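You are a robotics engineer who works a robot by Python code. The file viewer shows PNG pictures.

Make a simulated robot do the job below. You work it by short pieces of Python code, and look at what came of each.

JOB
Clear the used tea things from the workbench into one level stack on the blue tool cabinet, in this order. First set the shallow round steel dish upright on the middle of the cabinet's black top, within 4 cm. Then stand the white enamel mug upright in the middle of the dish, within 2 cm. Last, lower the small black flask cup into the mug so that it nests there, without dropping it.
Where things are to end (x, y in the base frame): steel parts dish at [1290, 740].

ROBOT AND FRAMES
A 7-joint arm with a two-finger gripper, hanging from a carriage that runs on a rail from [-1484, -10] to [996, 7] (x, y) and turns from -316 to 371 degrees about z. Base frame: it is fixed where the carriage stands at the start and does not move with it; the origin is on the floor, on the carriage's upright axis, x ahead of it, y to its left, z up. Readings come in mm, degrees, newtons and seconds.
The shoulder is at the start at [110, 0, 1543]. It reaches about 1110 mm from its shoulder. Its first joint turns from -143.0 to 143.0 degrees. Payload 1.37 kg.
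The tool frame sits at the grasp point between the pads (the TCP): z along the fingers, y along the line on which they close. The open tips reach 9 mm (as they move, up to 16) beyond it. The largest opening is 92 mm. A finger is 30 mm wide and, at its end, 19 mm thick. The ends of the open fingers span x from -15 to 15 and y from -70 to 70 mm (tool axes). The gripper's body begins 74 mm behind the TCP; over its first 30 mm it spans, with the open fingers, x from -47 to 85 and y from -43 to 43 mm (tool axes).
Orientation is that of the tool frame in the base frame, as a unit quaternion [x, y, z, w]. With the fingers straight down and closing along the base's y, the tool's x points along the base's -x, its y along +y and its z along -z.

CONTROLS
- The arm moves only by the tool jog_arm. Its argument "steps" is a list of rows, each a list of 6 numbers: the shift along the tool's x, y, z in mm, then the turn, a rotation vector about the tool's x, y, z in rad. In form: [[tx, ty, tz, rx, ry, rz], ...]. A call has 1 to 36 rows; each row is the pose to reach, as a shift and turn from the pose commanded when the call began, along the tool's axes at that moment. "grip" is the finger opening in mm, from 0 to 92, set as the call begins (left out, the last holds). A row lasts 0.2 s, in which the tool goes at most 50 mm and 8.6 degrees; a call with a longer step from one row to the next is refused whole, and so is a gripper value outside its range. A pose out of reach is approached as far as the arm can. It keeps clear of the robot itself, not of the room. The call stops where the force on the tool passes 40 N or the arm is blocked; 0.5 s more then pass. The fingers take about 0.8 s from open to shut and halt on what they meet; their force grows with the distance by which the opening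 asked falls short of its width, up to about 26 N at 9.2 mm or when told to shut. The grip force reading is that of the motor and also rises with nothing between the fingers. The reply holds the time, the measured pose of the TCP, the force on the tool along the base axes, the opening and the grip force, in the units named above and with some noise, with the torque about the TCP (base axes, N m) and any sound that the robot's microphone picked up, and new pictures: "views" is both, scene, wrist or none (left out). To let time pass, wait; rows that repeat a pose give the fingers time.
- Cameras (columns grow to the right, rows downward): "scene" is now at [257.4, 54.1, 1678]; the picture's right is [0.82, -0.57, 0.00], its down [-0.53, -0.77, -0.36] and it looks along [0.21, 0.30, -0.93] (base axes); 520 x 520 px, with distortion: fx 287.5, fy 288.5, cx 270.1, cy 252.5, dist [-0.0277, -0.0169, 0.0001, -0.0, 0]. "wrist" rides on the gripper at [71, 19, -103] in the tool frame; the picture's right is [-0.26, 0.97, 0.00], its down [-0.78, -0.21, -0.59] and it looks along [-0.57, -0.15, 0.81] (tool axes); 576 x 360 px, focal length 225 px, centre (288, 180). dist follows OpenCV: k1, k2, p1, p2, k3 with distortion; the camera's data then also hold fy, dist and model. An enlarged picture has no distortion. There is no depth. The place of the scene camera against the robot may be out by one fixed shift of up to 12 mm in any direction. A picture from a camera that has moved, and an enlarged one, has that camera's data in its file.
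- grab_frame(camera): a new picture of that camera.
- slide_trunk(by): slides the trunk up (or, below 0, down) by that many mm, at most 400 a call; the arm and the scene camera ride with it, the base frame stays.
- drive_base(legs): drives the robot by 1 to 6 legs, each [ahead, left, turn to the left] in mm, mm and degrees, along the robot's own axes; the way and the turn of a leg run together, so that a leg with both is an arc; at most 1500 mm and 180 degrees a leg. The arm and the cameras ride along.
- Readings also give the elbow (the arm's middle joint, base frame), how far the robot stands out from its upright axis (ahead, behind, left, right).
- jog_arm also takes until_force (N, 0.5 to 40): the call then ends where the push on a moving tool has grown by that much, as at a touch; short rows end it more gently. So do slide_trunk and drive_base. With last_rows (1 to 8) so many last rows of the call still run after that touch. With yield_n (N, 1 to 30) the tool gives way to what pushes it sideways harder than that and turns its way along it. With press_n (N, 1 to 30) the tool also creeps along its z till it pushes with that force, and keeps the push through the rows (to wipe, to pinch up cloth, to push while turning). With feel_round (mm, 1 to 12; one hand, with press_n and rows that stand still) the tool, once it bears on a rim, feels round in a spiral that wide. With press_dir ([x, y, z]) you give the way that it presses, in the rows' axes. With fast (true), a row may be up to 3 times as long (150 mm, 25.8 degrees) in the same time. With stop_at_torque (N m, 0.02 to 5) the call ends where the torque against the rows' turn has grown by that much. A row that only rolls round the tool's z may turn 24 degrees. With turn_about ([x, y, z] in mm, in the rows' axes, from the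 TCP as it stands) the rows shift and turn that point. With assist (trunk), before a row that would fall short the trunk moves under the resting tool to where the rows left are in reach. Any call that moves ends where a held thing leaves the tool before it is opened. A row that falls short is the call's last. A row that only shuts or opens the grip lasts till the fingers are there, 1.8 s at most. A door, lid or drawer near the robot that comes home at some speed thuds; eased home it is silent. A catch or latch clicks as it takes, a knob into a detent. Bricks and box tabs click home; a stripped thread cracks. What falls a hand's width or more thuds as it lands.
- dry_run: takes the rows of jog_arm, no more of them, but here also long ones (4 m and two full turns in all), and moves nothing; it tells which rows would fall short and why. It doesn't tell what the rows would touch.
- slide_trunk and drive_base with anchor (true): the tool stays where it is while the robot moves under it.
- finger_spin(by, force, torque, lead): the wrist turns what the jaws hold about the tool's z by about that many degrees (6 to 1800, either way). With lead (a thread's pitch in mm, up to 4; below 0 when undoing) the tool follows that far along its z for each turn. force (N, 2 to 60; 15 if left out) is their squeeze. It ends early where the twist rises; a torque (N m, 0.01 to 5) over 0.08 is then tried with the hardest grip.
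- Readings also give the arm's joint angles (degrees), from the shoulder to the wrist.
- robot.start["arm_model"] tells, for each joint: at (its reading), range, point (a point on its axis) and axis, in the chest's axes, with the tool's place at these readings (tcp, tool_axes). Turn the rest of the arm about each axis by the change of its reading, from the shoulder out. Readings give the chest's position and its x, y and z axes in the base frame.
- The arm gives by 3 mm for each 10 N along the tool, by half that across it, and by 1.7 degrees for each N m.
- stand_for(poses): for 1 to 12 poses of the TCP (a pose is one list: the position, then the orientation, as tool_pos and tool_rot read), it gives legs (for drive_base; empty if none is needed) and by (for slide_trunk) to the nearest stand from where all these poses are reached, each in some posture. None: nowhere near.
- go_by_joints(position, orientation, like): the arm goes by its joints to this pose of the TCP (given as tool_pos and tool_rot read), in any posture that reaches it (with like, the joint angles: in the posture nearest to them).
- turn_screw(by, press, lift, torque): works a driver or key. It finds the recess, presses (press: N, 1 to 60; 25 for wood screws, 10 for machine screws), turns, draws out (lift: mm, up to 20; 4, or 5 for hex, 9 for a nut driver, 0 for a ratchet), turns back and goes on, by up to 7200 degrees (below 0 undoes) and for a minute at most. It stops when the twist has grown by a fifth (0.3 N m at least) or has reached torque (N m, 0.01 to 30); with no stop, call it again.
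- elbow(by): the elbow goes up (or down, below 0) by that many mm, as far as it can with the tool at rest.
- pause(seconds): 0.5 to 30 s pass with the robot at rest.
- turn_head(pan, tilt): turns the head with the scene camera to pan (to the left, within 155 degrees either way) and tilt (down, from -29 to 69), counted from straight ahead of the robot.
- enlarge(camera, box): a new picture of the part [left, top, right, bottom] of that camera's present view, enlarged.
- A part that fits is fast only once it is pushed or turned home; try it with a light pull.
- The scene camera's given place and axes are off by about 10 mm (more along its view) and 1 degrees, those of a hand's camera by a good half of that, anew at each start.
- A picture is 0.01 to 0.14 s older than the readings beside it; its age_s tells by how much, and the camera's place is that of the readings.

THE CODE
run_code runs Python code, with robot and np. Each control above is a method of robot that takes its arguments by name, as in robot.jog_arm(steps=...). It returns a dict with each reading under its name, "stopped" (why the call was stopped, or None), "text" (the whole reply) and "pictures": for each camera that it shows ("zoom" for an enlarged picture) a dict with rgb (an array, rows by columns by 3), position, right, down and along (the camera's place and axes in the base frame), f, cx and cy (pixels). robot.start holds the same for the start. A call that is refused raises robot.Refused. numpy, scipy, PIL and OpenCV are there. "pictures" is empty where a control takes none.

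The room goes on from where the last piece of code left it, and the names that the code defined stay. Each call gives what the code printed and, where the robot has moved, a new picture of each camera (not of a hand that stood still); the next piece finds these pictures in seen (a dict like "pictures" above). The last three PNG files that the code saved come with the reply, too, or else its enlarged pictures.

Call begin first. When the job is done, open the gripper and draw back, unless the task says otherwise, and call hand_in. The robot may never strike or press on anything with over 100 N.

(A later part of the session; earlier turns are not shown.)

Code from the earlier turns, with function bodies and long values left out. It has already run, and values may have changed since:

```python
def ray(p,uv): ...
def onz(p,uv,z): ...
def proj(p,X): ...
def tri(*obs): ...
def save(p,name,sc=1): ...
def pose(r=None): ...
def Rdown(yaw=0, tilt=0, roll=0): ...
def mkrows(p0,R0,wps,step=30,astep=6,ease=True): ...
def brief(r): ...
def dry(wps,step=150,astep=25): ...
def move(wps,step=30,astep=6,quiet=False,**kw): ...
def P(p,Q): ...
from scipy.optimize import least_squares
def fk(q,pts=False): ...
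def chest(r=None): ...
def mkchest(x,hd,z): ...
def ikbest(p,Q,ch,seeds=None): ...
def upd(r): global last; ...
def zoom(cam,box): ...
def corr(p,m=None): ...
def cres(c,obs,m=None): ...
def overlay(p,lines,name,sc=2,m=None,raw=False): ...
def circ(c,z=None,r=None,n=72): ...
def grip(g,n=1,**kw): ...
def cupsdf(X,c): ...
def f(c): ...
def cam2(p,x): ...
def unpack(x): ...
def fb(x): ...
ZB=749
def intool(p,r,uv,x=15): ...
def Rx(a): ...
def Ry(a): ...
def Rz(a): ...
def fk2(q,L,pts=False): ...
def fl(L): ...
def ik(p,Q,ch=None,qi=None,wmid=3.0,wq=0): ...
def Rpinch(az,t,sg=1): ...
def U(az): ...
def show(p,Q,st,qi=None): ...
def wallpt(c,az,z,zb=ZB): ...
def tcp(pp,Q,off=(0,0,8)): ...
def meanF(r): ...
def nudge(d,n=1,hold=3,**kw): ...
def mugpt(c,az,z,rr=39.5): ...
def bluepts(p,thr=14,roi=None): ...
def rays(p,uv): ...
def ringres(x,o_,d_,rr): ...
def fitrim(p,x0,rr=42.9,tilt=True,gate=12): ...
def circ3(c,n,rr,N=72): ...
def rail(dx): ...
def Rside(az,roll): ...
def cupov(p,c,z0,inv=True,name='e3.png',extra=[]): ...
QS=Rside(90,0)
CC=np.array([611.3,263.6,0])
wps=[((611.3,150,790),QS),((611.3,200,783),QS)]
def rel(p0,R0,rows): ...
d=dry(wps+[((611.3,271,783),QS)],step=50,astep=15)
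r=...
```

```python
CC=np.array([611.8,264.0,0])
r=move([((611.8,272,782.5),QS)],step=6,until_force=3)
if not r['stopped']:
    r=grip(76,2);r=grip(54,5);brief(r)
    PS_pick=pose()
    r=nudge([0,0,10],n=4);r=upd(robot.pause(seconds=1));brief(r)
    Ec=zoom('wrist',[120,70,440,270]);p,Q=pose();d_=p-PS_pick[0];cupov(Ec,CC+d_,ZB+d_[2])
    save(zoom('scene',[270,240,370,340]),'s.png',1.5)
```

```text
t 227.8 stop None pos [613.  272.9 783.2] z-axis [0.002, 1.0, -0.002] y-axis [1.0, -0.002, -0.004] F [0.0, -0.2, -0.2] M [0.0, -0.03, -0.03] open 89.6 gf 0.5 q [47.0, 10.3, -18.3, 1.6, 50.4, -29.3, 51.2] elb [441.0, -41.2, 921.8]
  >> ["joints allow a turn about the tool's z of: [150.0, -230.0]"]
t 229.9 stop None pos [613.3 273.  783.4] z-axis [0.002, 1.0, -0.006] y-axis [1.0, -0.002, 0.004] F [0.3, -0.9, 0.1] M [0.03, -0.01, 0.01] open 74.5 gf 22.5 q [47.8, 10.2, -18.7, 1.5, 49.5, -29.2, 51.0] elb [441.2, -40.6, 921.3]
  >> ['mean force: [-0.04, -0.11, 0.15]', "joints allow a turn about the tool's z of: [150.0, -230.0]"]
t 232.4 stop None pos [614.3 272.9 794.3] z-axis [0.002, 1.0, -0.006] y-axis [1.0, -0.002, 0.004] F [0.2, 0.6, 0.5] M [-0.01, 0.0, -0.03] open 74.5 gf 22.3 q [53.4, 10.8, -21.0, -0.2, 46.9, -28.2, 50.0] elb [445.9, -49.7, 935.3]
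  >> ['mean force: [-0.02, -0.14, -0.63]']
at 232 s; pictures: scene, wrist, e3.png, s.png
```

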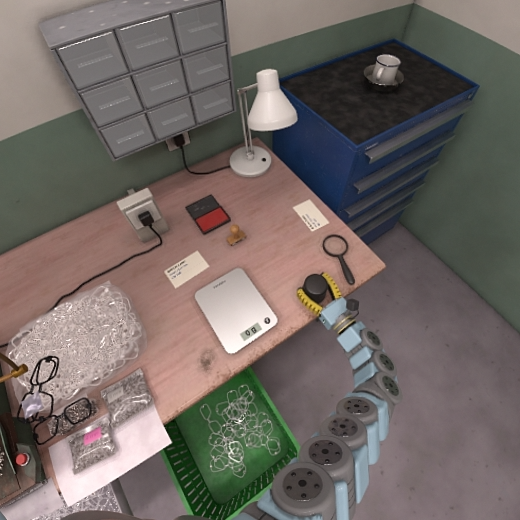

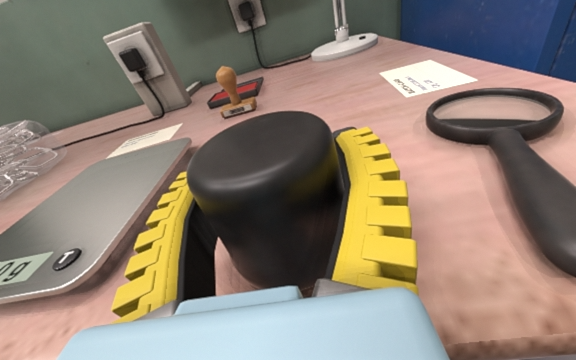

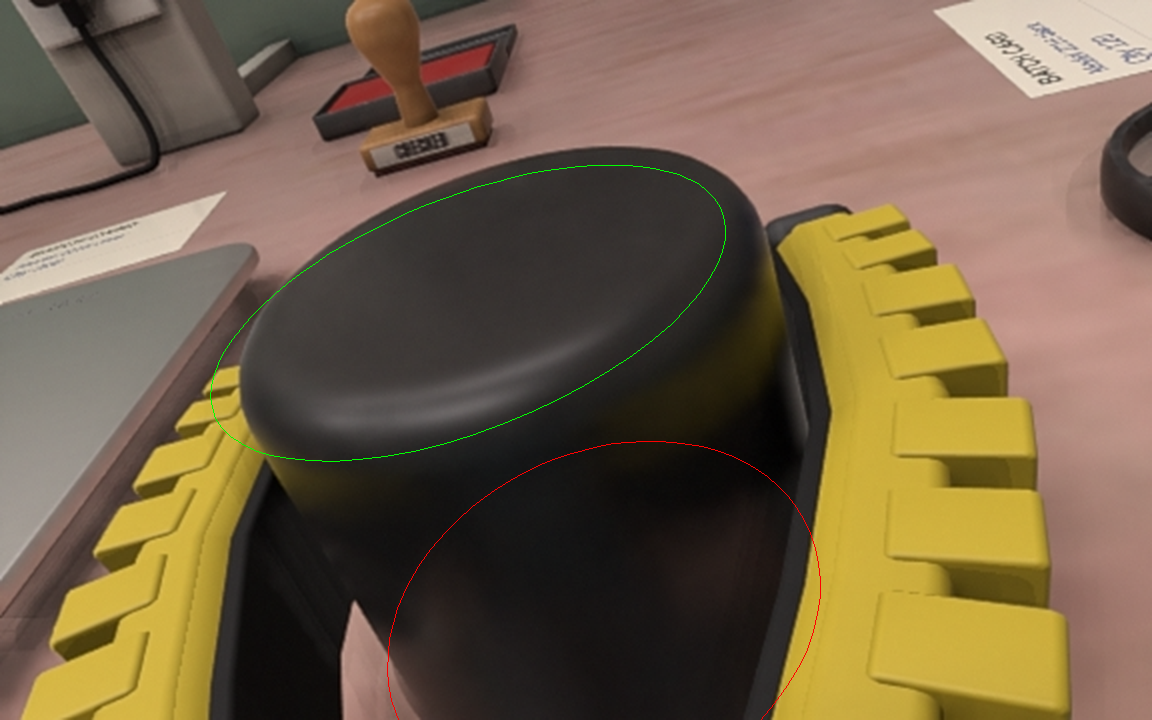

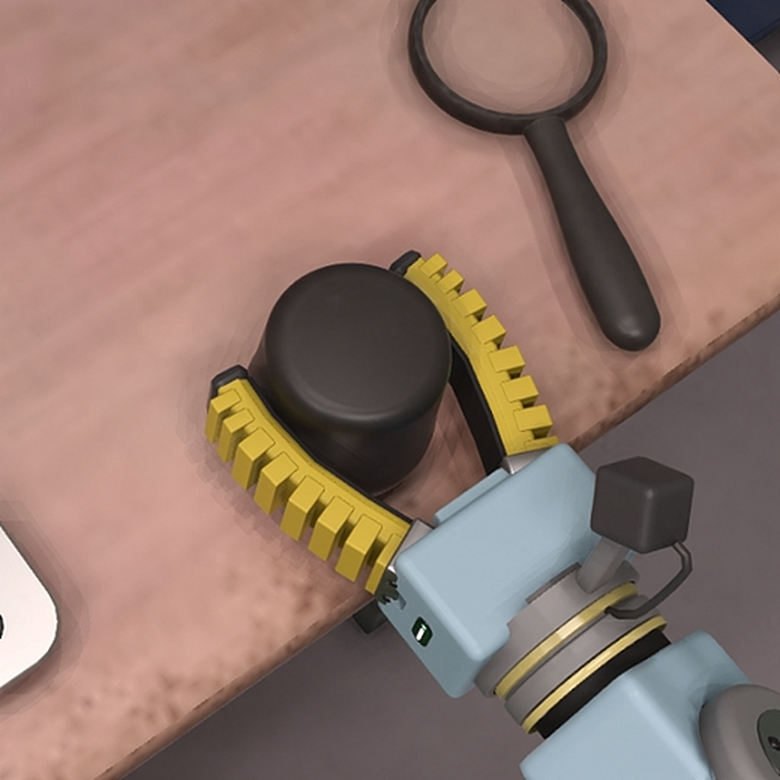

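```python
r=upd(robot.slide_trunk(by=80));brief(r)
p,Q=pose();tp=np.array([612,272,875.])
wps=[(tp,Rside(90,-90)),(tp,Rside(90,-180))]
d=dry(wps,step=50,astep=10)
if 'every' in d['text']:
    r=move(wps,astep=6,views='both')
    Ec=zoom('wrist',[120,70,440,270]);save(Ec,'e3.png',2)
    uv=proj(r['pictures']['scene'],tp)[0];Sz=zoom('scene',[uv[0]-45,uv[1]-45,uv[0]+45,uv[1]+45]);save(Sz,'s.png',1.5)
```

```text
t 233.9 stop None pos [614.2 272.4 873.7] z-axis [0.003, 1.0, -0.007] y-axis [1.0, -0.003, 0.005] F [0.2, 0.3, -0.4] M [-0.02, -0.01, -0.03] open 74.5 gf 22.0 q [55.6, 10.6, -21.8, -0.5, 45.1, -28.0, 50.2] elb [446.0, -51.9, 1015.0]
every row is in reach
t 241.0 stop None pos [610.9 271.  875.2] z-axis [0.0, 1.0, 0.01] y-axis [-1.0, -0.0, 0.002] F [-0.2, 0.1, -1.1] M [0.05, -0.01, 0.01] open 74.5 gf 21.8 q [31.7, 7.1, -12.9, 9.6, 59.6, -32.9, -115.9] elb [407.3, -4.7, 973.1]
  >> ["joints allow a turn about the tool's z of: [330.0, -50.0]"]
at 241 s; pictures: scene, wrist, e3.png, s.png
```

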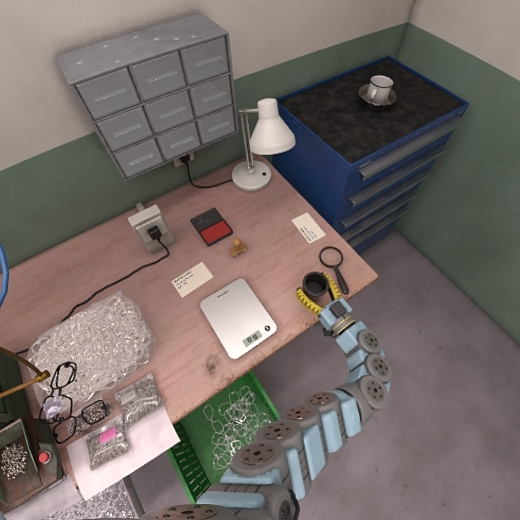

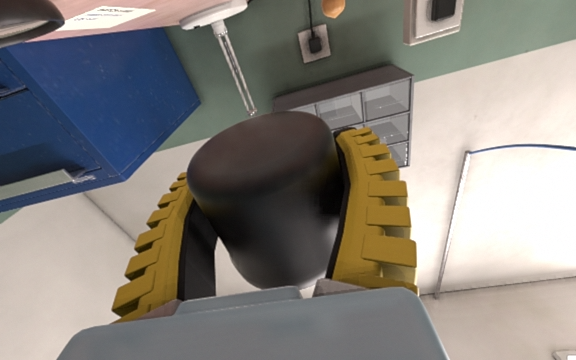

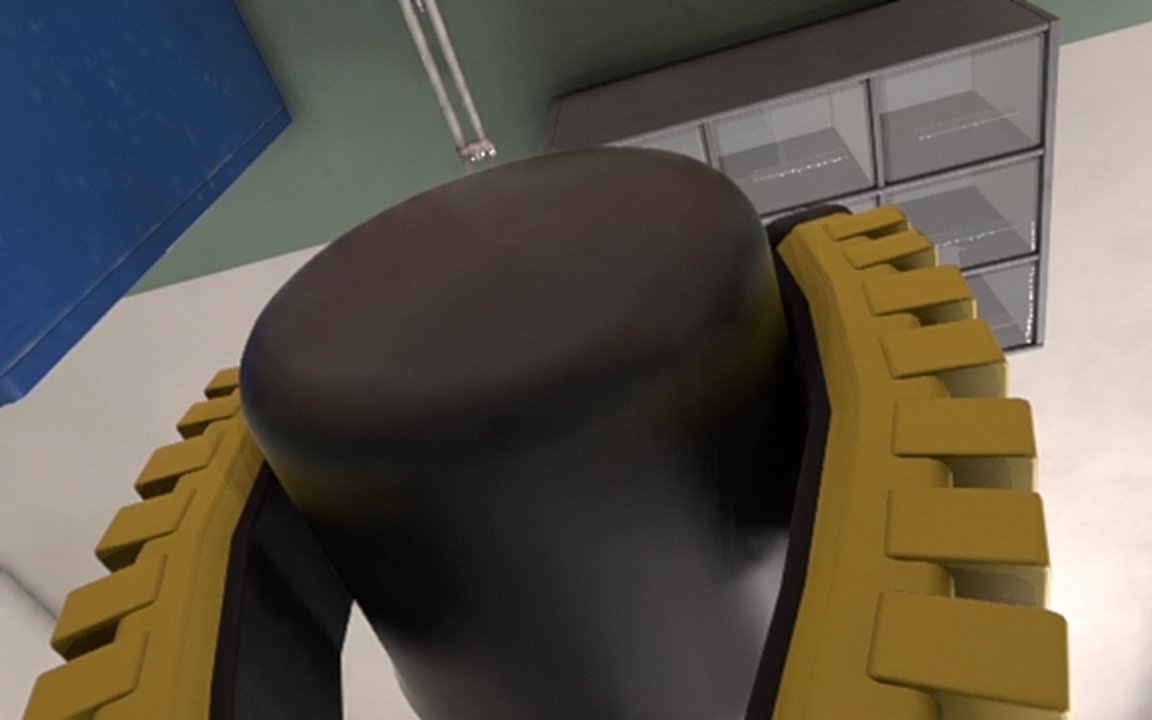

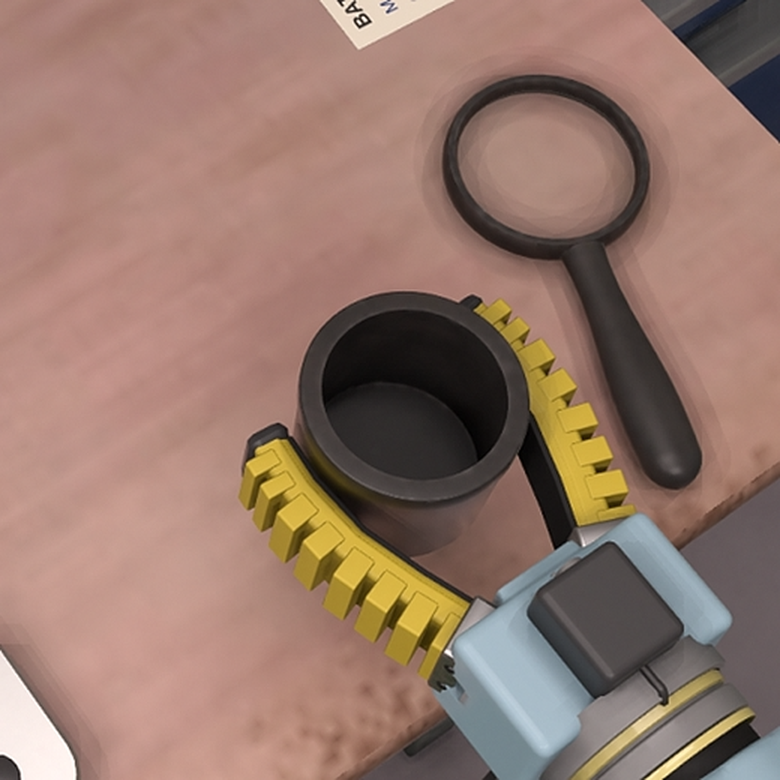

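```python
def cupfit(obs,x0,inv=False,prior=None):
    # x: centre of the closed end (3), axis slopes (2); axis runs from closed end to mouth
    def f(x):
        n=np.array([x[3],x[4],1.]);n/=np.linalg.norm(n);out=[]
        for p,l in obs:
            for uv in l:
                o_,d_=ray(corr(p),np.array(uv)/2-.25);t0=(x[:3]+30*n-o_)@d_
                X=o_+(t0+np.arange(-65,65,.1))[:,None]*d_-x[:3];h=X@n;rr=np.linalg.norm(X-h[:,None]*n,axis=1)
                out.append(cupsdf(np.stack([rr,0*rr,65.7-h],1),[0,0,0,37.0,33.5,65.7,7.7]).min())
        return np.r_[out,(x[3:]-x0[3:])*3]
    x0=np.array(x0,float);o=least_squares(lambda d:f(x0+d),np.zeros(5),x_scale=[1,1,1,.02,.02],jac='3-point');return x0+o.x,o.fun
x,e=cupfit([(Ec,[(610,148),(500,168),(400,207),(300,272),(240,375),(268,462),(352,597),(394,663),(755,205),(700,162)])],[611,263,843,0,0]);print(np.round(x,3).tolist(),e)
p,Q=pose();nn=np.array([x[3],x[4],1]);nn/=np.linalg.norm(nn)
CB=Q.inv().apply(x[:3]-p);CA=Q.inv().apply(nn);print(CB,np.round(CA,3).tolist())
```

```text
[610.092, 262.844, 843.755, -0.006, -0.004] [-0.1 -0.2 -0.   0.2  0.2  0.1 -0.1 -0.3  0.2 -0.1 -0.  -0. ]
[31.4  0.7 -8.5] [-1.0, 0.008, 0.006]
at 241 s; pictures: none, as the robot has not moved
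```

```python
r=upd(robot.slide_trunk(by=-88,until_force=3));brief(r)
if not r['stopped']:
  for i in range(14):
    r=nudge([0,0,-1],hold=1);r=upd(robot.pause(seconds=.6));F=meanF(r);p,Q=pose();print(p+Q.apply(CB),F,r['moment'])
    if F[2]>0.1: break
uv=proj(robot.grab_frame(camera='scene')['pictures']['scene'],pose()[0])[0];Sz=zoom('scene',[uv[0]-45,uv[1]-45,uv[0]+45,uv[1]+45]);save(Sz,'s.png',1.5)
```

```text
t 247.0 stop None pos [612.1 271.7 788.4] z-axis [-0.003, 1.0, 0.003] y-axis [-1.0, -0.003, 0.003] F [0.5, -0.7, -0.8] M [-0.01, -0.05, 0.0] open 74.5 gf 22.4 q [38.4, 6.7, -15.8, 9.0, 52.2, -33.1, -116.7] elb [409.1, -4.3, 887.5]
[610.2 263.6 754.9] [-0.2 -0.1 -0.3] [-0.01, 0.0, -0.01]
[611.5 263.7 754.2] [-0.2  0.1 -0.5] [0.02, 0.03, 0.0]
[611.2 264.3 752.7] [ 0.1  0.1 -0.7] [0.02, 0.02, 0.0]
[609.9 263.5 751.8] [-0.1  0.4 -0.9] [0.01, 0.01, 0.02]
[610.6 262.2 752. ] [-0.2 -0.1  1.5] [0.03, -0.03, -0.01]
at 253 s; pictures: scene, wrist, s.png
```

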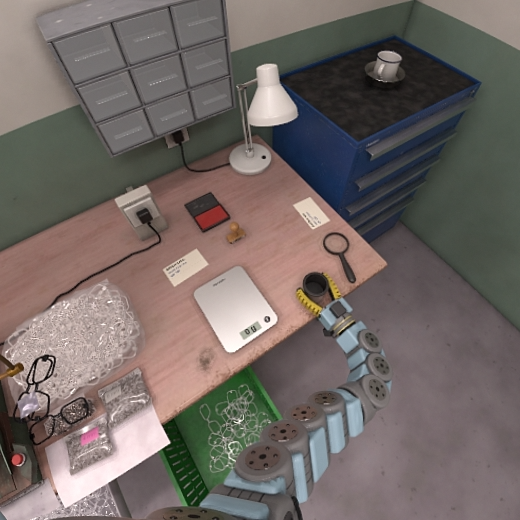

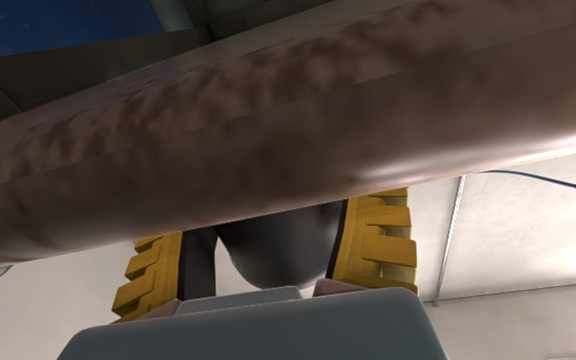

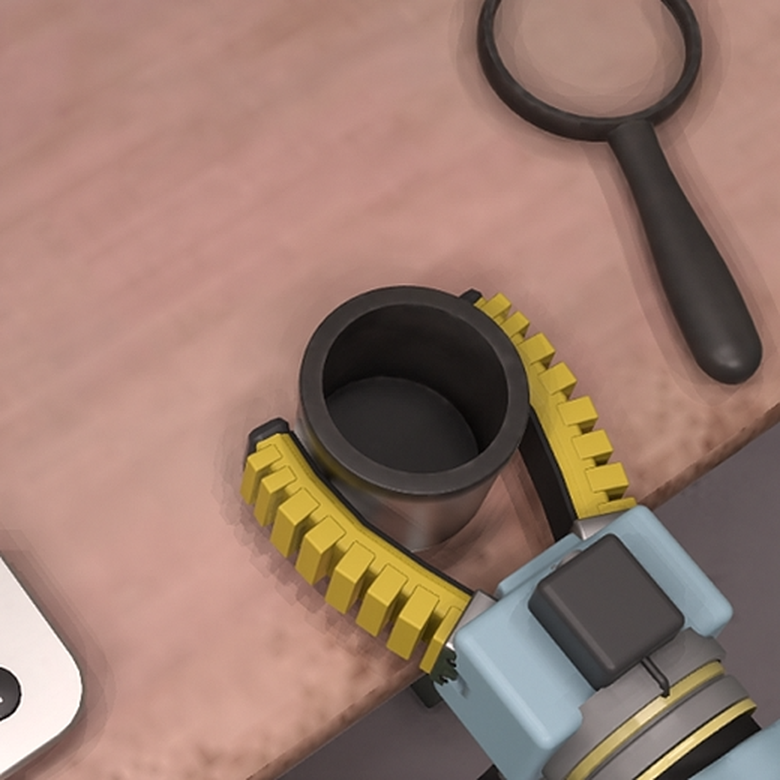

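```python
r=grip(78,3);r=grip(90,3);brief(r)
r=nudge([0,-70,2],n=12,hold=1,until_force=3);brief(r)
r=nudge([0,-50,20],n=4,hold=1)
r=upd(robot.slide_trunk(by=120));brief(r);print(r['chest position'])
CC=np.array([610.6,263,0])
wps=[((612,160,940),Rdown(90,60)),((612,240,900),Rdown(60,15)),((610.6,263,880),Rdown(30))]
d=dry(wps,step=50,astep=10)
```

```text
t 254.7 stop None pos [611.5 270.5 783.4] z-axis [-0.004, 1.0, 0.002] y-axis [-1.0, -0.004, 0.002] F [-0.1, 0.0, 0.2] M [-0.01, -0.01, 0.01] open 90.4 gf 0.3 q [38.4, 7.1, -15.6, 8.3, 52.5, -32.8, -118.1] elb [411.6, -7.1, 890.1]
  >> ['mean force: [0.09, 0.01, -0.12]', "joints allow a turn about the tool's z of: [330.0, -50.0]"]
t 257.9 stop None pos [611.  201.8 784.2] z-axis [-0.003, 1.0, 0.003] y-axis [-1.0, -0.003, 0.003] F [0.8, 0.0, 0.4] M [0.01, -0.01, 0.03] open 90.4 gf 0.3 q [41.7, 7.5, -13.2, 9.2, 54.6, -35.6, -116.8] elb [410.7, -47.8, 887.2]
  >> ["joints allow a turn about the tool's z of: [330.0, -50.0]"]
t 261.3 stop None pos [611.4 152.2 923.5] z-axis [-0.002, 1.0, 0.004] y-axis [-1.0, -0.002, 0.002] F [0.1, 0.5, -0.1] M [0.02, 0.0, 0.01] open 90.4 gf 0.3 q [45.0, 7.3, -12.5, 11.0, 55.7, -38.2, -112.4] elb [404.7, -76.4, 1007.0]
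[42.4, -0.1, 1456.5]
every row is in reach
at 261 s; pictures: scene, wrist
```

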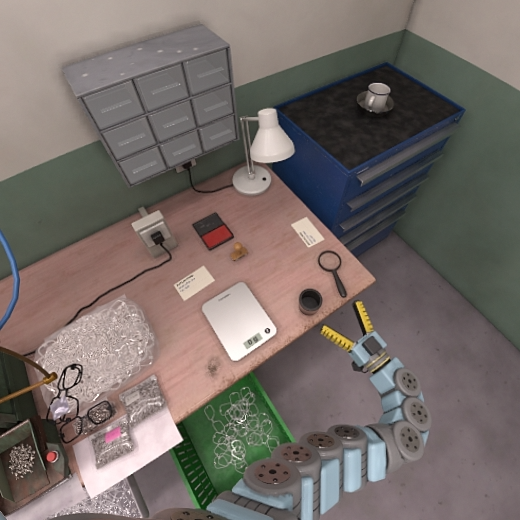

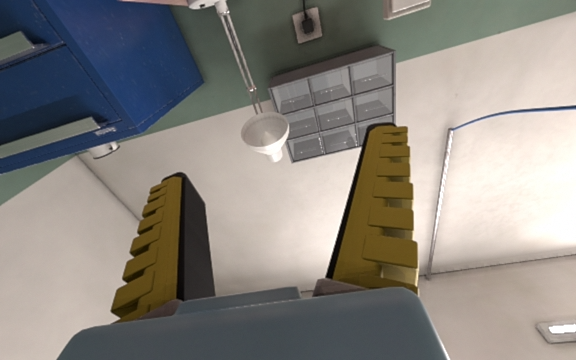

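```python
r=move(wps,views='both')
Ec=zoom('wrist',[170,40,394,180]);cupov(Ec,CC,750,inv=False,extra=[(circ(np.r_[CC[:2],815.7,30]),'cyan')]);CUPV1=Ec
```

```text
t 266.5 stop None pos [609.4 262.  879.7] z-axis [0.001, 0.002, -1.0] y-axis [-0.502, 0.865, 0.001] F [0.0, -0.4, -0.5] M [-0.03, 0.02, -0.02] open 90.4 gf 0.0 q [-57.9, 7.5, 27.6, 19.9, 52.2, -35.3, 18.7] elb [458.3, 93.8, 1134.6]
  >> ["joints allow a turn about the tool's z of: [160.0, -190.0]"]
at 266 s; pictures: scene, wrist, e3.png
```

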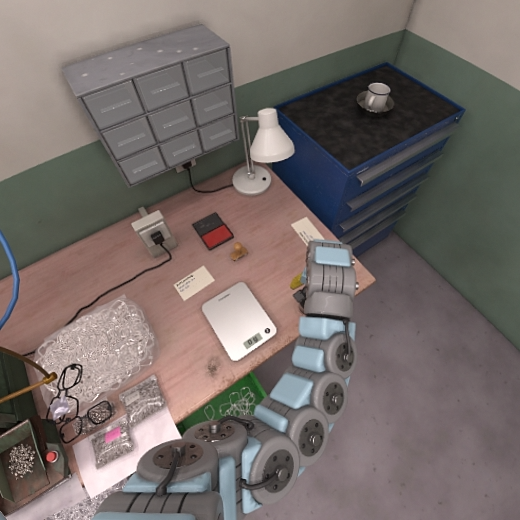

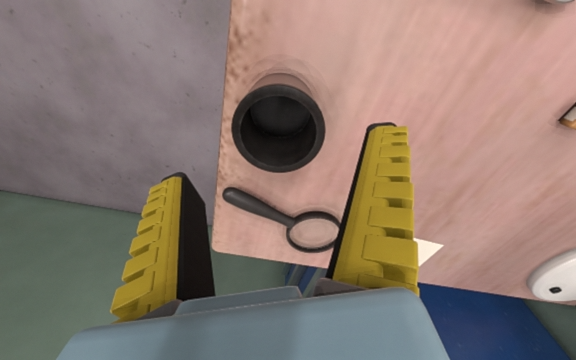

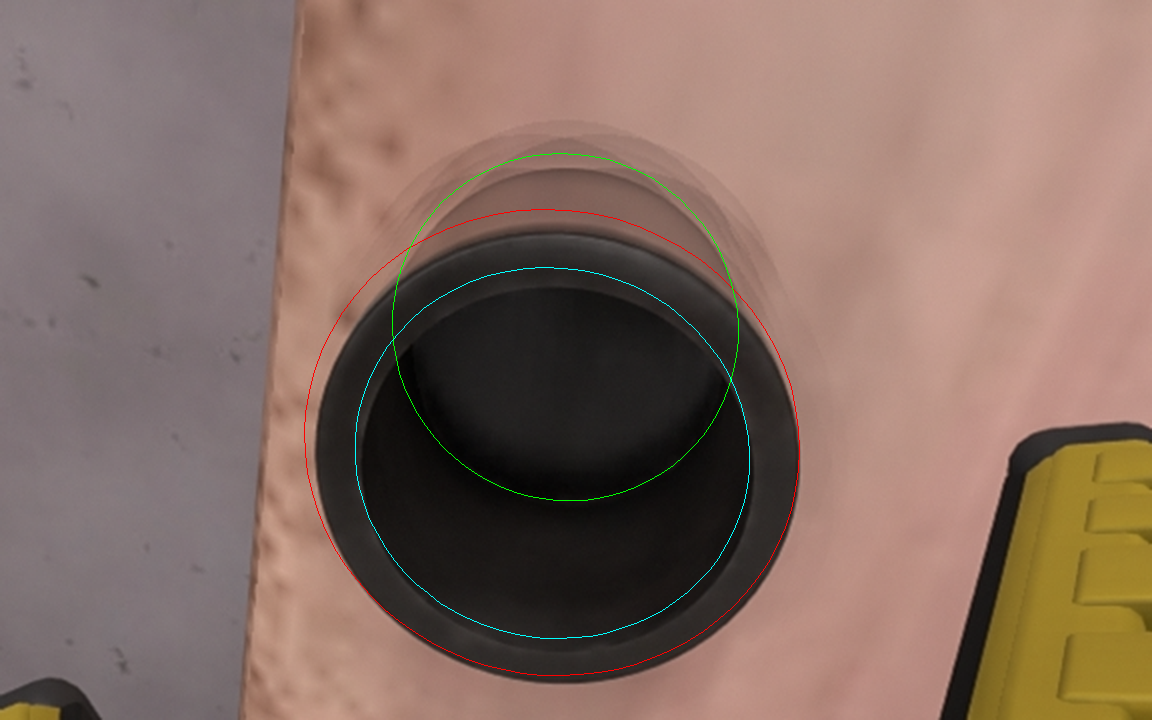

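```python
o=least_squares(lambda c:np.r_[cres(np.r_[c[:2],815.3,c[2]],[(Ec,[(560,232),(316,450),(560,684),(800,460)])]),cres(np.r_[c[:2],815.3,c[3]],[(Ec,[(555,287),(361,460),(556,650),(753,460)])])],[611,264,37,30]);print(o.x,o.fun)
CC=np.r_[o.x[:2],0]
r=grip(0,4)
r=move([(CC+[0,0,845],Rdown(30))],step=10)
p,Q=pose();r=nudge(np.r_[(CC-p)[:2],0],hold=2);brief(r)
r=nudge([0,0,-40],n=26,hold=0,until_force=2.5,views='both');brief(r)
Ec=zoom('wrist',[150,80,406,240]);save(Ec,'e3.png',2)
```

```text
[612.9 264.3  37.   30. ] [ 0.1 -0.1 -0.1  0.1 -0.2  0.2 -0.   0. ]
t 269.5 stop None pos [613.  264.7 846.1] z-axis [0.005, -0.003, -1.0] y-axis [-0.502, 0.865, -0.005] F [0.2, -0.3, -0.7] M [-0.03, 0.03, -0.01] open 0.0 gf 15.8 q [-60.9, 7.5, 26.4, 17.9, 48.2, -33.5, 15.8] elb [452.7, 103.9, 1117.5]
  >> ["joints allow a turn about the tool's z of: [180.0, -180.0]"]
t 270.2 stop None pos [613.4 264.5 845.9] z-axis [0.005, -0.003, -1.0] y-axis [-0.502, 0.865, -0.005] F [-0.6, 0.5, -0.1] M [0.03, -0.02, 0.02] open 0.0 gf 16.0 q [-60.9, 7.5, 26.4, 17.8, 48.1, -33.5, 15.7] elb [452.7, 103.9, 1117.5]
  >> ['mean force: [-0.24, 0.29, -0.06]', "joints allow a turn about the tool's z of: [180.0, -180.0]"]
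t 276.2 stop stopped in row 26: the force on the tool changed by as much as was asked; the commanded pose now lies on the row's line, as far along as the tool got pos [612.2 264.8 805.9] z-axis [0.005, -0.003, -1.0] y-axis [-0.502, 0.865, -0.005] F [-0.8, -0.3, 0.5] M [0.06, 0.01, -0.01] open 0.0 gf 15.7 q [-65.5, 7.4, 26.0, 15.1, 46.7, -30.9, 12.5] elb [444.5, 115.1, 1100.2]
  >> ["joints allow a turn about the tool's z of: [160.0, -180.0]", "stopped in row 26: the force on the tool changed by as much as was asked; the commanded pose now lies on the row's line, as far along as the tool got"]
at 276 s; pictures: scene, wrist, e3.png
```

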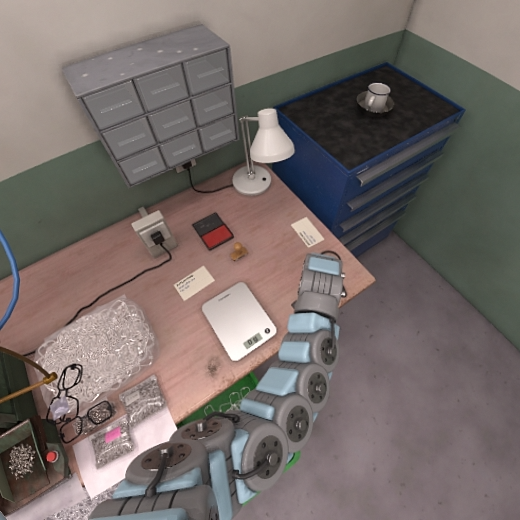

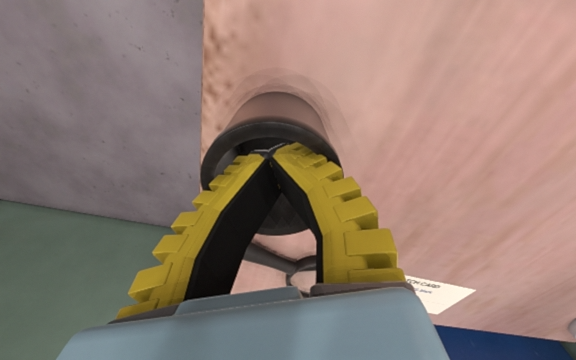

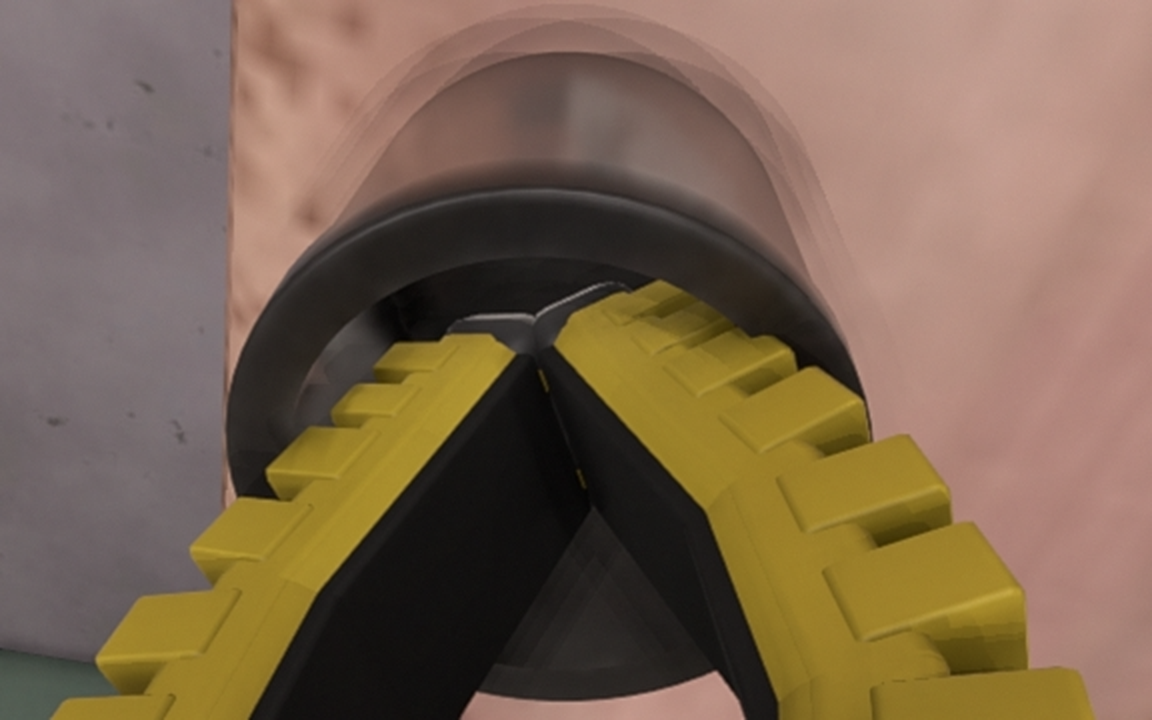

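```python
r=nudge([0,0,3],n=2,hold=2)
for g in (10,20,35,50):
    r=grip(g,4);print(g,r['opening'],r['grasp_force'],meanF(r),r['tool_pos'])
Ea=zoom('wrist',[150,80,406,240]);pa=pose()
r=nudge([0,0,6],n=4,hold=2);r=upd(robot.pause(seconds=2));brief(r)
Eb=zoom('wrist',[150,80,406,240])
save(Ea,'ea.png',2);save(Eb,'eb.png',2)
```

```text
10 7.3 0.0 [0.2 0.1 0.5] [613.0, 263.4, 810.2]
20 10.1 0.1 [-0.1  0.  -0.5] [612.9, 263.5, 810.0]
35 9.6 0.1 [ 0.1 -0.1 -0.6] [612.8, 263.5, 809.8]
50 9.6 0.1 [ 0.   0.  -0.5] [612.8, 263.5, 809.7]
t 299.1 stop None pos [613.  264.3 814.9] z-axis [0.007, -0.002, -1.0] y-axis [-0.502, 0.865, -0.005] F [0.5, 0.1, -0.4] M [0.02, 0.01, 0.02] open 9.6 gf 0.0 q [-64.8, 7.4, 26.2, 15.7, 47.2, -31.4, 13.3] elb [446.6, 112.2, 1107.3]
  >> ['mean force: [0.09, 0.0, -0.55]']
at 299 s; pictures: scene, wrist, ea.png, eb.png
```

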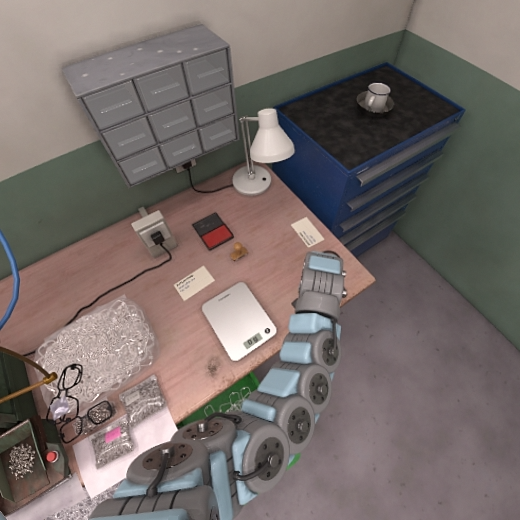

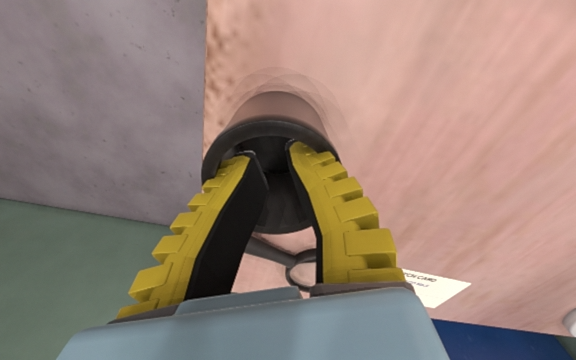

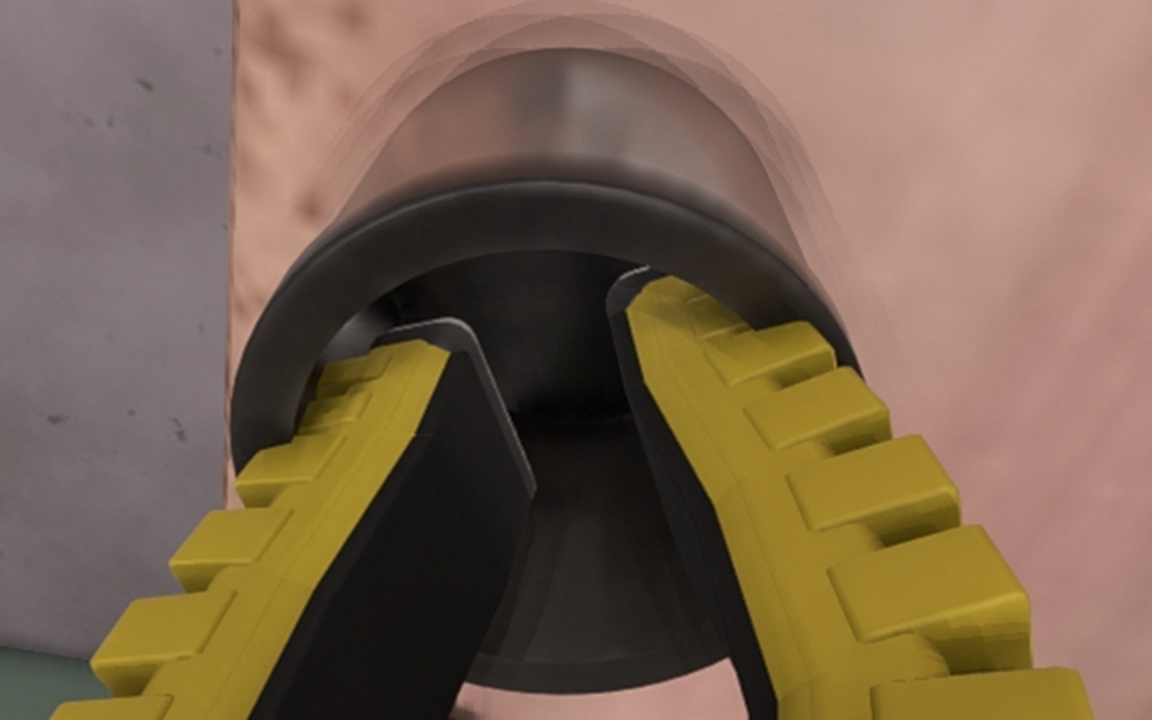

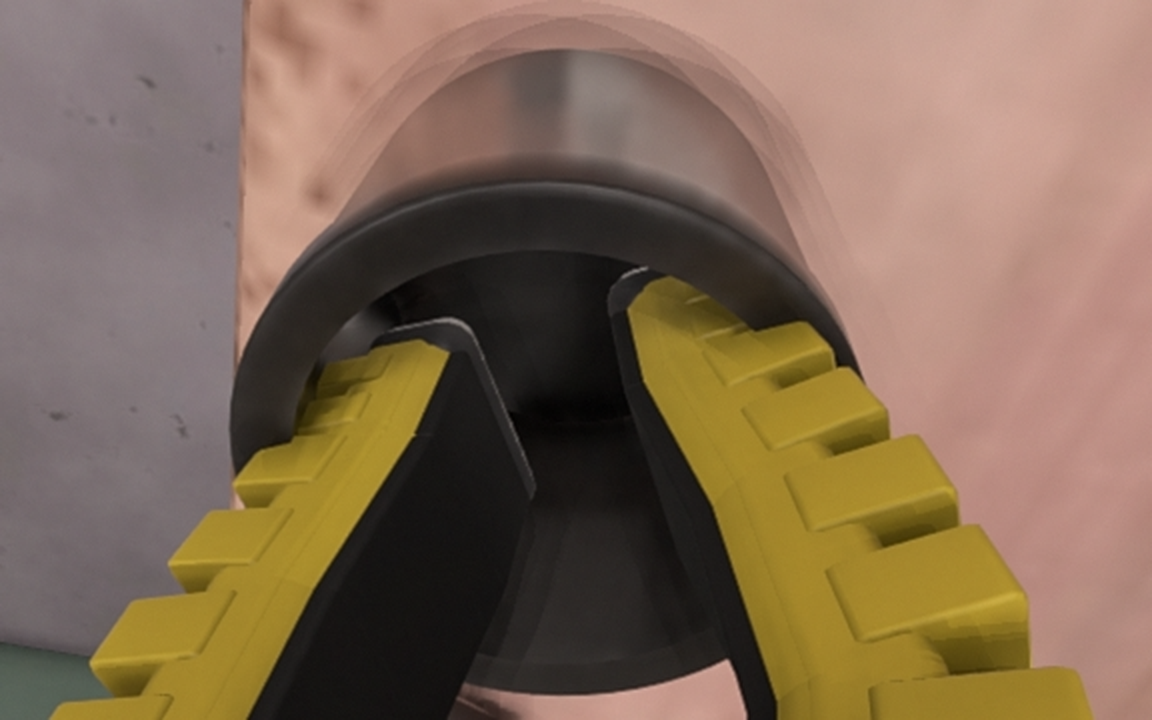

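```python
r=upd(robot.pause(seconds=20));brief(r)
p,Q=pose();rows=[]
for d_ in ([0,0,12],[0,0,0],[0,0,12],[0,0,0],[15,0,3],[-15,0,3],[15,0,3],[0,15,3],[0,0,3],[0,15,3],[0,0,0],[0,0,0]):
    rows.append(list(map(float,Q.inv().apply(d_)))+[0,0,0])
r=upd(robot.jog_arm(steps=rows));r=upd(robot.pause(seconds=2));brief(r)
Ec=zoom('wrist',[150,80,406,240])
save(((Eb['rgb'].astype(int)-Ec['rgb'])*2+128).clip(0,255).astype(np.uint8),'diff.png',2);save(Ec,'ec.png',2)
```

```text
t 321.1 stop None pos [613.  264.3 814.8] z-axis [0.007, -0.002, -1.0] y-axis [-0.502, 0.865, -0.005] F [0.0, 0.4, -1.3] M [0.0, -0.02, 0.06] open 9.6 gf 0.1 q [-64.8, 7.4, 26.2, 15.7, 47.2, -31.4, 13.3] elb [446.6, 112.2, 1107.3]
  >> ['mean force: [-0.02, -0.02, -0.49]']
t 326.0 stop None pos [612.7 264.3 814.8] z-axis [0.007, -0.002, -1.0] y-axis [-0.502, 0.865, -0.005] F [-0.1, 0.4, -1.4] M [-0.01, 0.01, 0.03] open 10.1 gf 0.2 q [-63.1, 7.5, 25.3, 16.1, 45.5, -31.7, 13.3] elb [447.0, 110.7, 1104.2]
  >> ['mean force: [-0.15, 0.09, -0.54]']
at 326 s; pictures: scene, wrist, diff.png, ec.png
```

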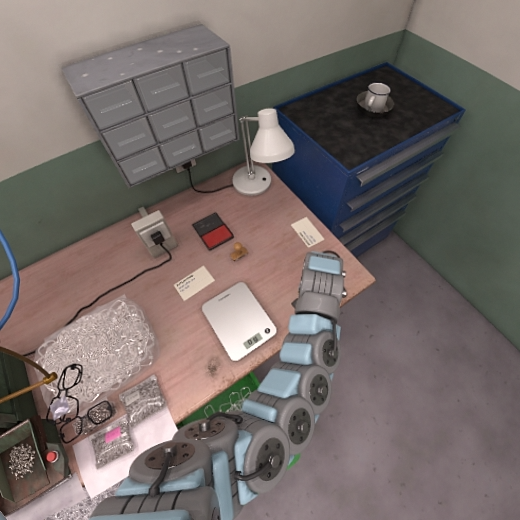

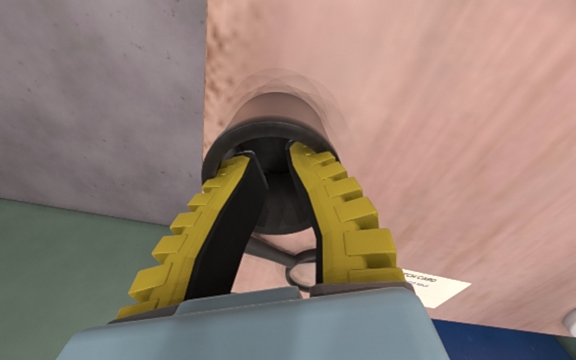

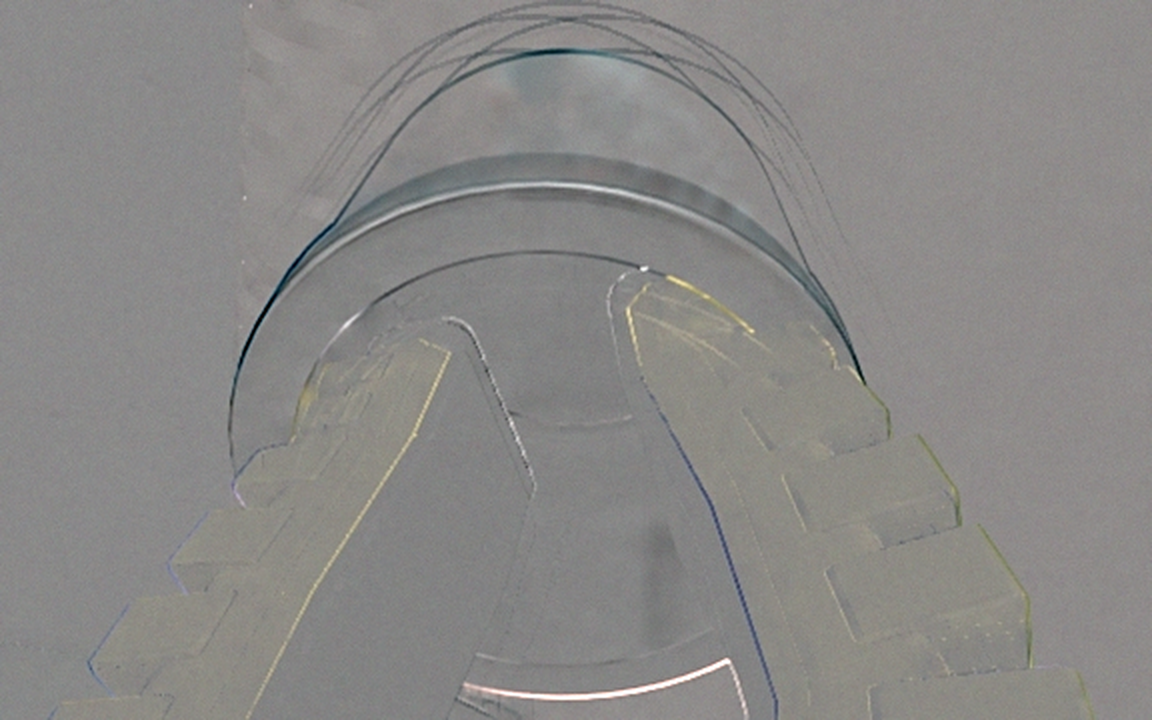

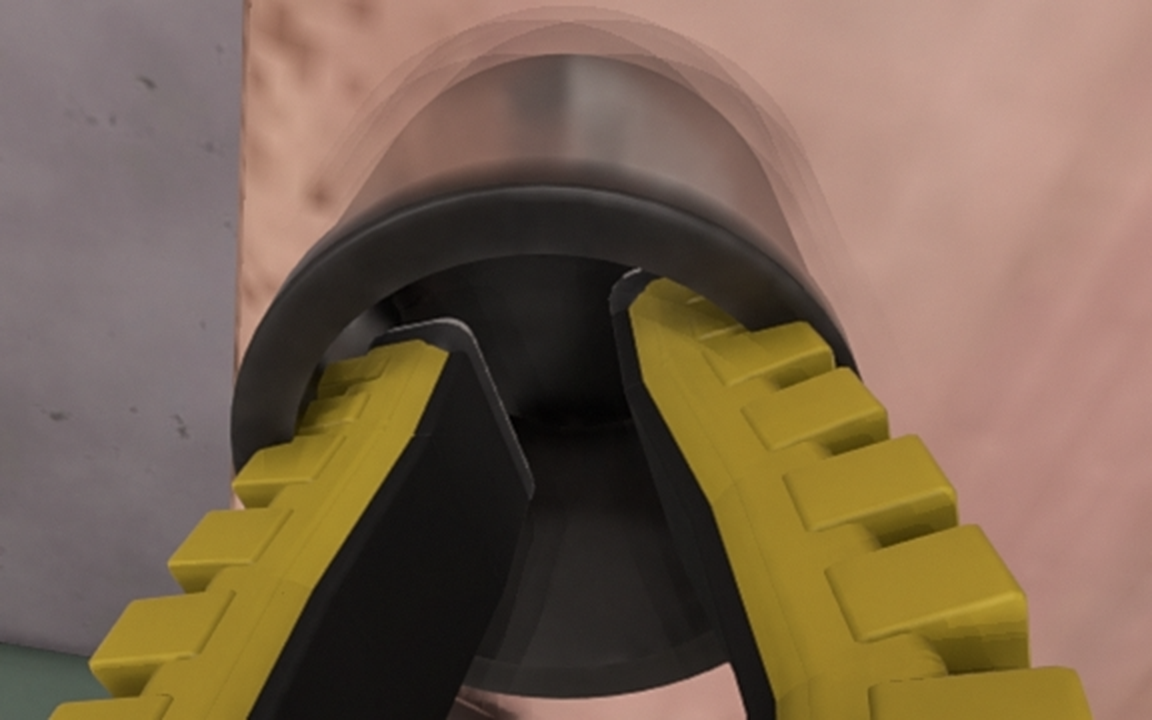

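```python
for i in range(10):
    r=nudge([0,0,-1],hold=1);r=upd(robot.pause(seconds=.6));F=meanF(r);print(r['tool_pos'],F,r['opening'])
    if F[2]>0.1: break
r=grip(0,5);brief(r)
r=nudge([0,0,45],n=9,hold=1);brief(r)
r=grip(92,4,views='wrist')
Ec=zoom('wrist',[160,60,416,220]);cupov(Ec,CC,749.6,inv=False,extra=[(circ(np.r_[CC[:2],815.3,30]),'cyan')])
```

```text
[612.9, 263.1, 812.6] [ 0.   0.3 -0.2] 10.0
[612.9, 263.1, 812.6] [ 0.1 -0.1 -0.3] 10.0
[611.6, 264.2, 810.9] [ 0.  -0.3 -0.4] 10.0
[611.9, 264.9, 810.7] [ 0.  -0.1 -0.4] 10.0
[613.4, 264.3, 810.2] [-0.1 -0.  -0.5] 10.0
[612.5, 263.7, 809.8] [ 0.   0.2 -0.8] 10.0
[613.8, 263.5, 807.8] [-0.2  0.1 -0.3] 10.0
[613.8, 263.5, 807.8] [ 0.  -0.1 -0.3] 10.1
[614.0, 263.4, 807.5] [-0.1 -0.3  2.2] 10.2
t 344.0 stop None pos [613.7 264.7 807.1] z-axis [0.002, 0.001, -1.0] y-axis [-0.5, 0.866, -0.001] F [0.7, 0.7, 2.3] M [0.02, 0.03, -0.03] open 0.0 gf 9.3 q [-63.4, 7.6, 25.0, 15.6, 44.8, -31.3, 12.3] elb [445.7, 113.0, 1102.4]
  >> ['mean force: [0.51, -0.75, 3.72]', "joints allow a turn about the tool's z of: [160.0, -180.0]"]
t 345.7 stop stopped in row 7: the held thing left the tool; the commanded pose is now the measured one pos [613.  263.8 830.3] z-axis [0.007, -0.002, -1.0] y-axis [-0.5, 0.866, -0.005] F [0.5, -0.2, -0.9] M [0.02, 0.0, -0.03] open 0.0 gf 16.8 q [-63.4, 7.3, 26.6, 16.6, 48.1, -32.3, 14.5] elb [450.1, 106.8, 1115.8]
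  >> ["joints allow a turn about the tool's z of: [160.0, -180.0]", 'stopped in row 7: the held thing left the tool; the commanded pose is now the measured one']
at 347 s; pictures: scene, wrist, e3.png
```

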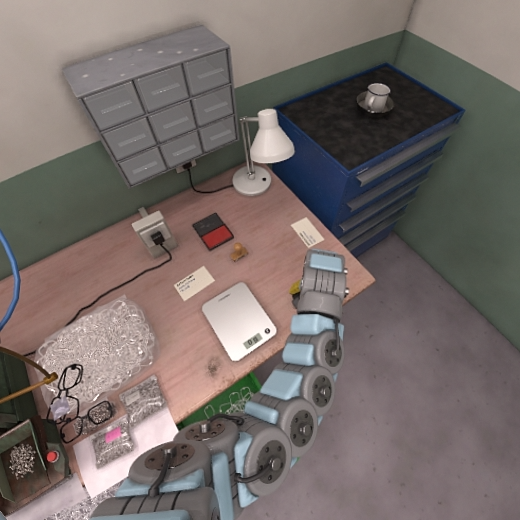

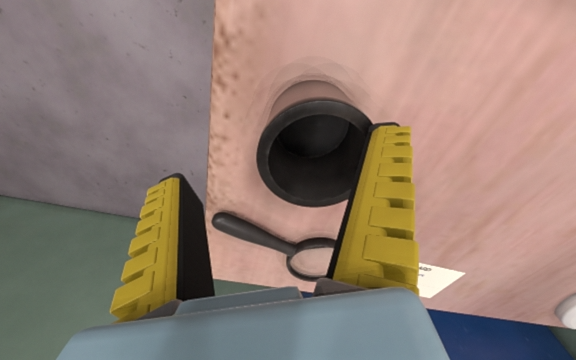

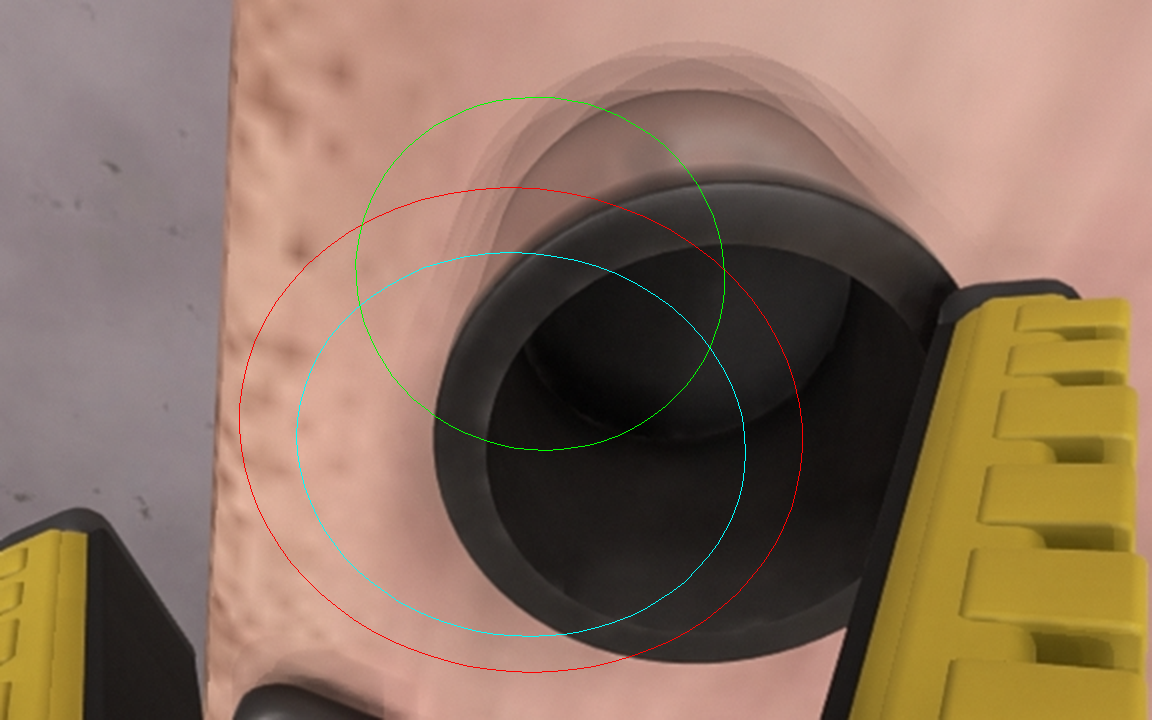

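```python
o=least_squares(lambda c:np.r_[cres(np.r_[c[:2],815.3,37],[(Ec,[(735,181),(433,430),(700,663)])]),cres(np.r_[c[:2],815.3,30],[(Ec,[(735,244),(486,440)])])],[611,284]);print(o.x,o.fun)
CC=np.r_[o.x[:2],0]
r=nudge([0,0,25],n=5,hold=1);brief(r)
r=move([(CC+[0,0,855],Rdown(30))],step=10,views='both')
Ec=zoom('wrist',[160,60,416,220]);cupov(Ec,CC,749.6,inv=False,extra=[(circ(np.r_[CC[:2],815.3,30]),'cyan')])
```

```text
[605.2 288.4] [-0.1  0.  -0.4 -0.3 -0. ]
t 348.5 stop None pos [612.3 263.5 854.6] z-axis [0.007, -0.004, -1.0] y-axis [-0.499, 0.867, -0.007] F [0.9, 0.5, 0.2] M [0.02, 0.02, -0.02] open 92.1 gf 0.0 q [-61.1, 7.3, 27.1, 18.1, 49.7, -33.7, 16.6] elb [451.9, 98.3, 1125.2]
  >> ["joints allow a turn about the tool's z of: [180.0, -180.0]"]
t 349.8 stop None pos [605.5 288.9 856.2] z-axis [-0.002, 0.001, -1.0] y-axis [-0.499, 0.867, 0.002] F [0.2, 0.0, 0.0] M [-0.04, 0.04, -0.01] open 92.1 gf 0.1 q [-63.0, 8.1, 26.1, 17.7, 47.4, -33.9, 17.4] elb [453.7, 123.7, 1126.5]
  >> ["joints allow a turn about the tool's z of: [150.0, -180.0]"]
at 350 s; pictures: scene, wrist, e3.png
```

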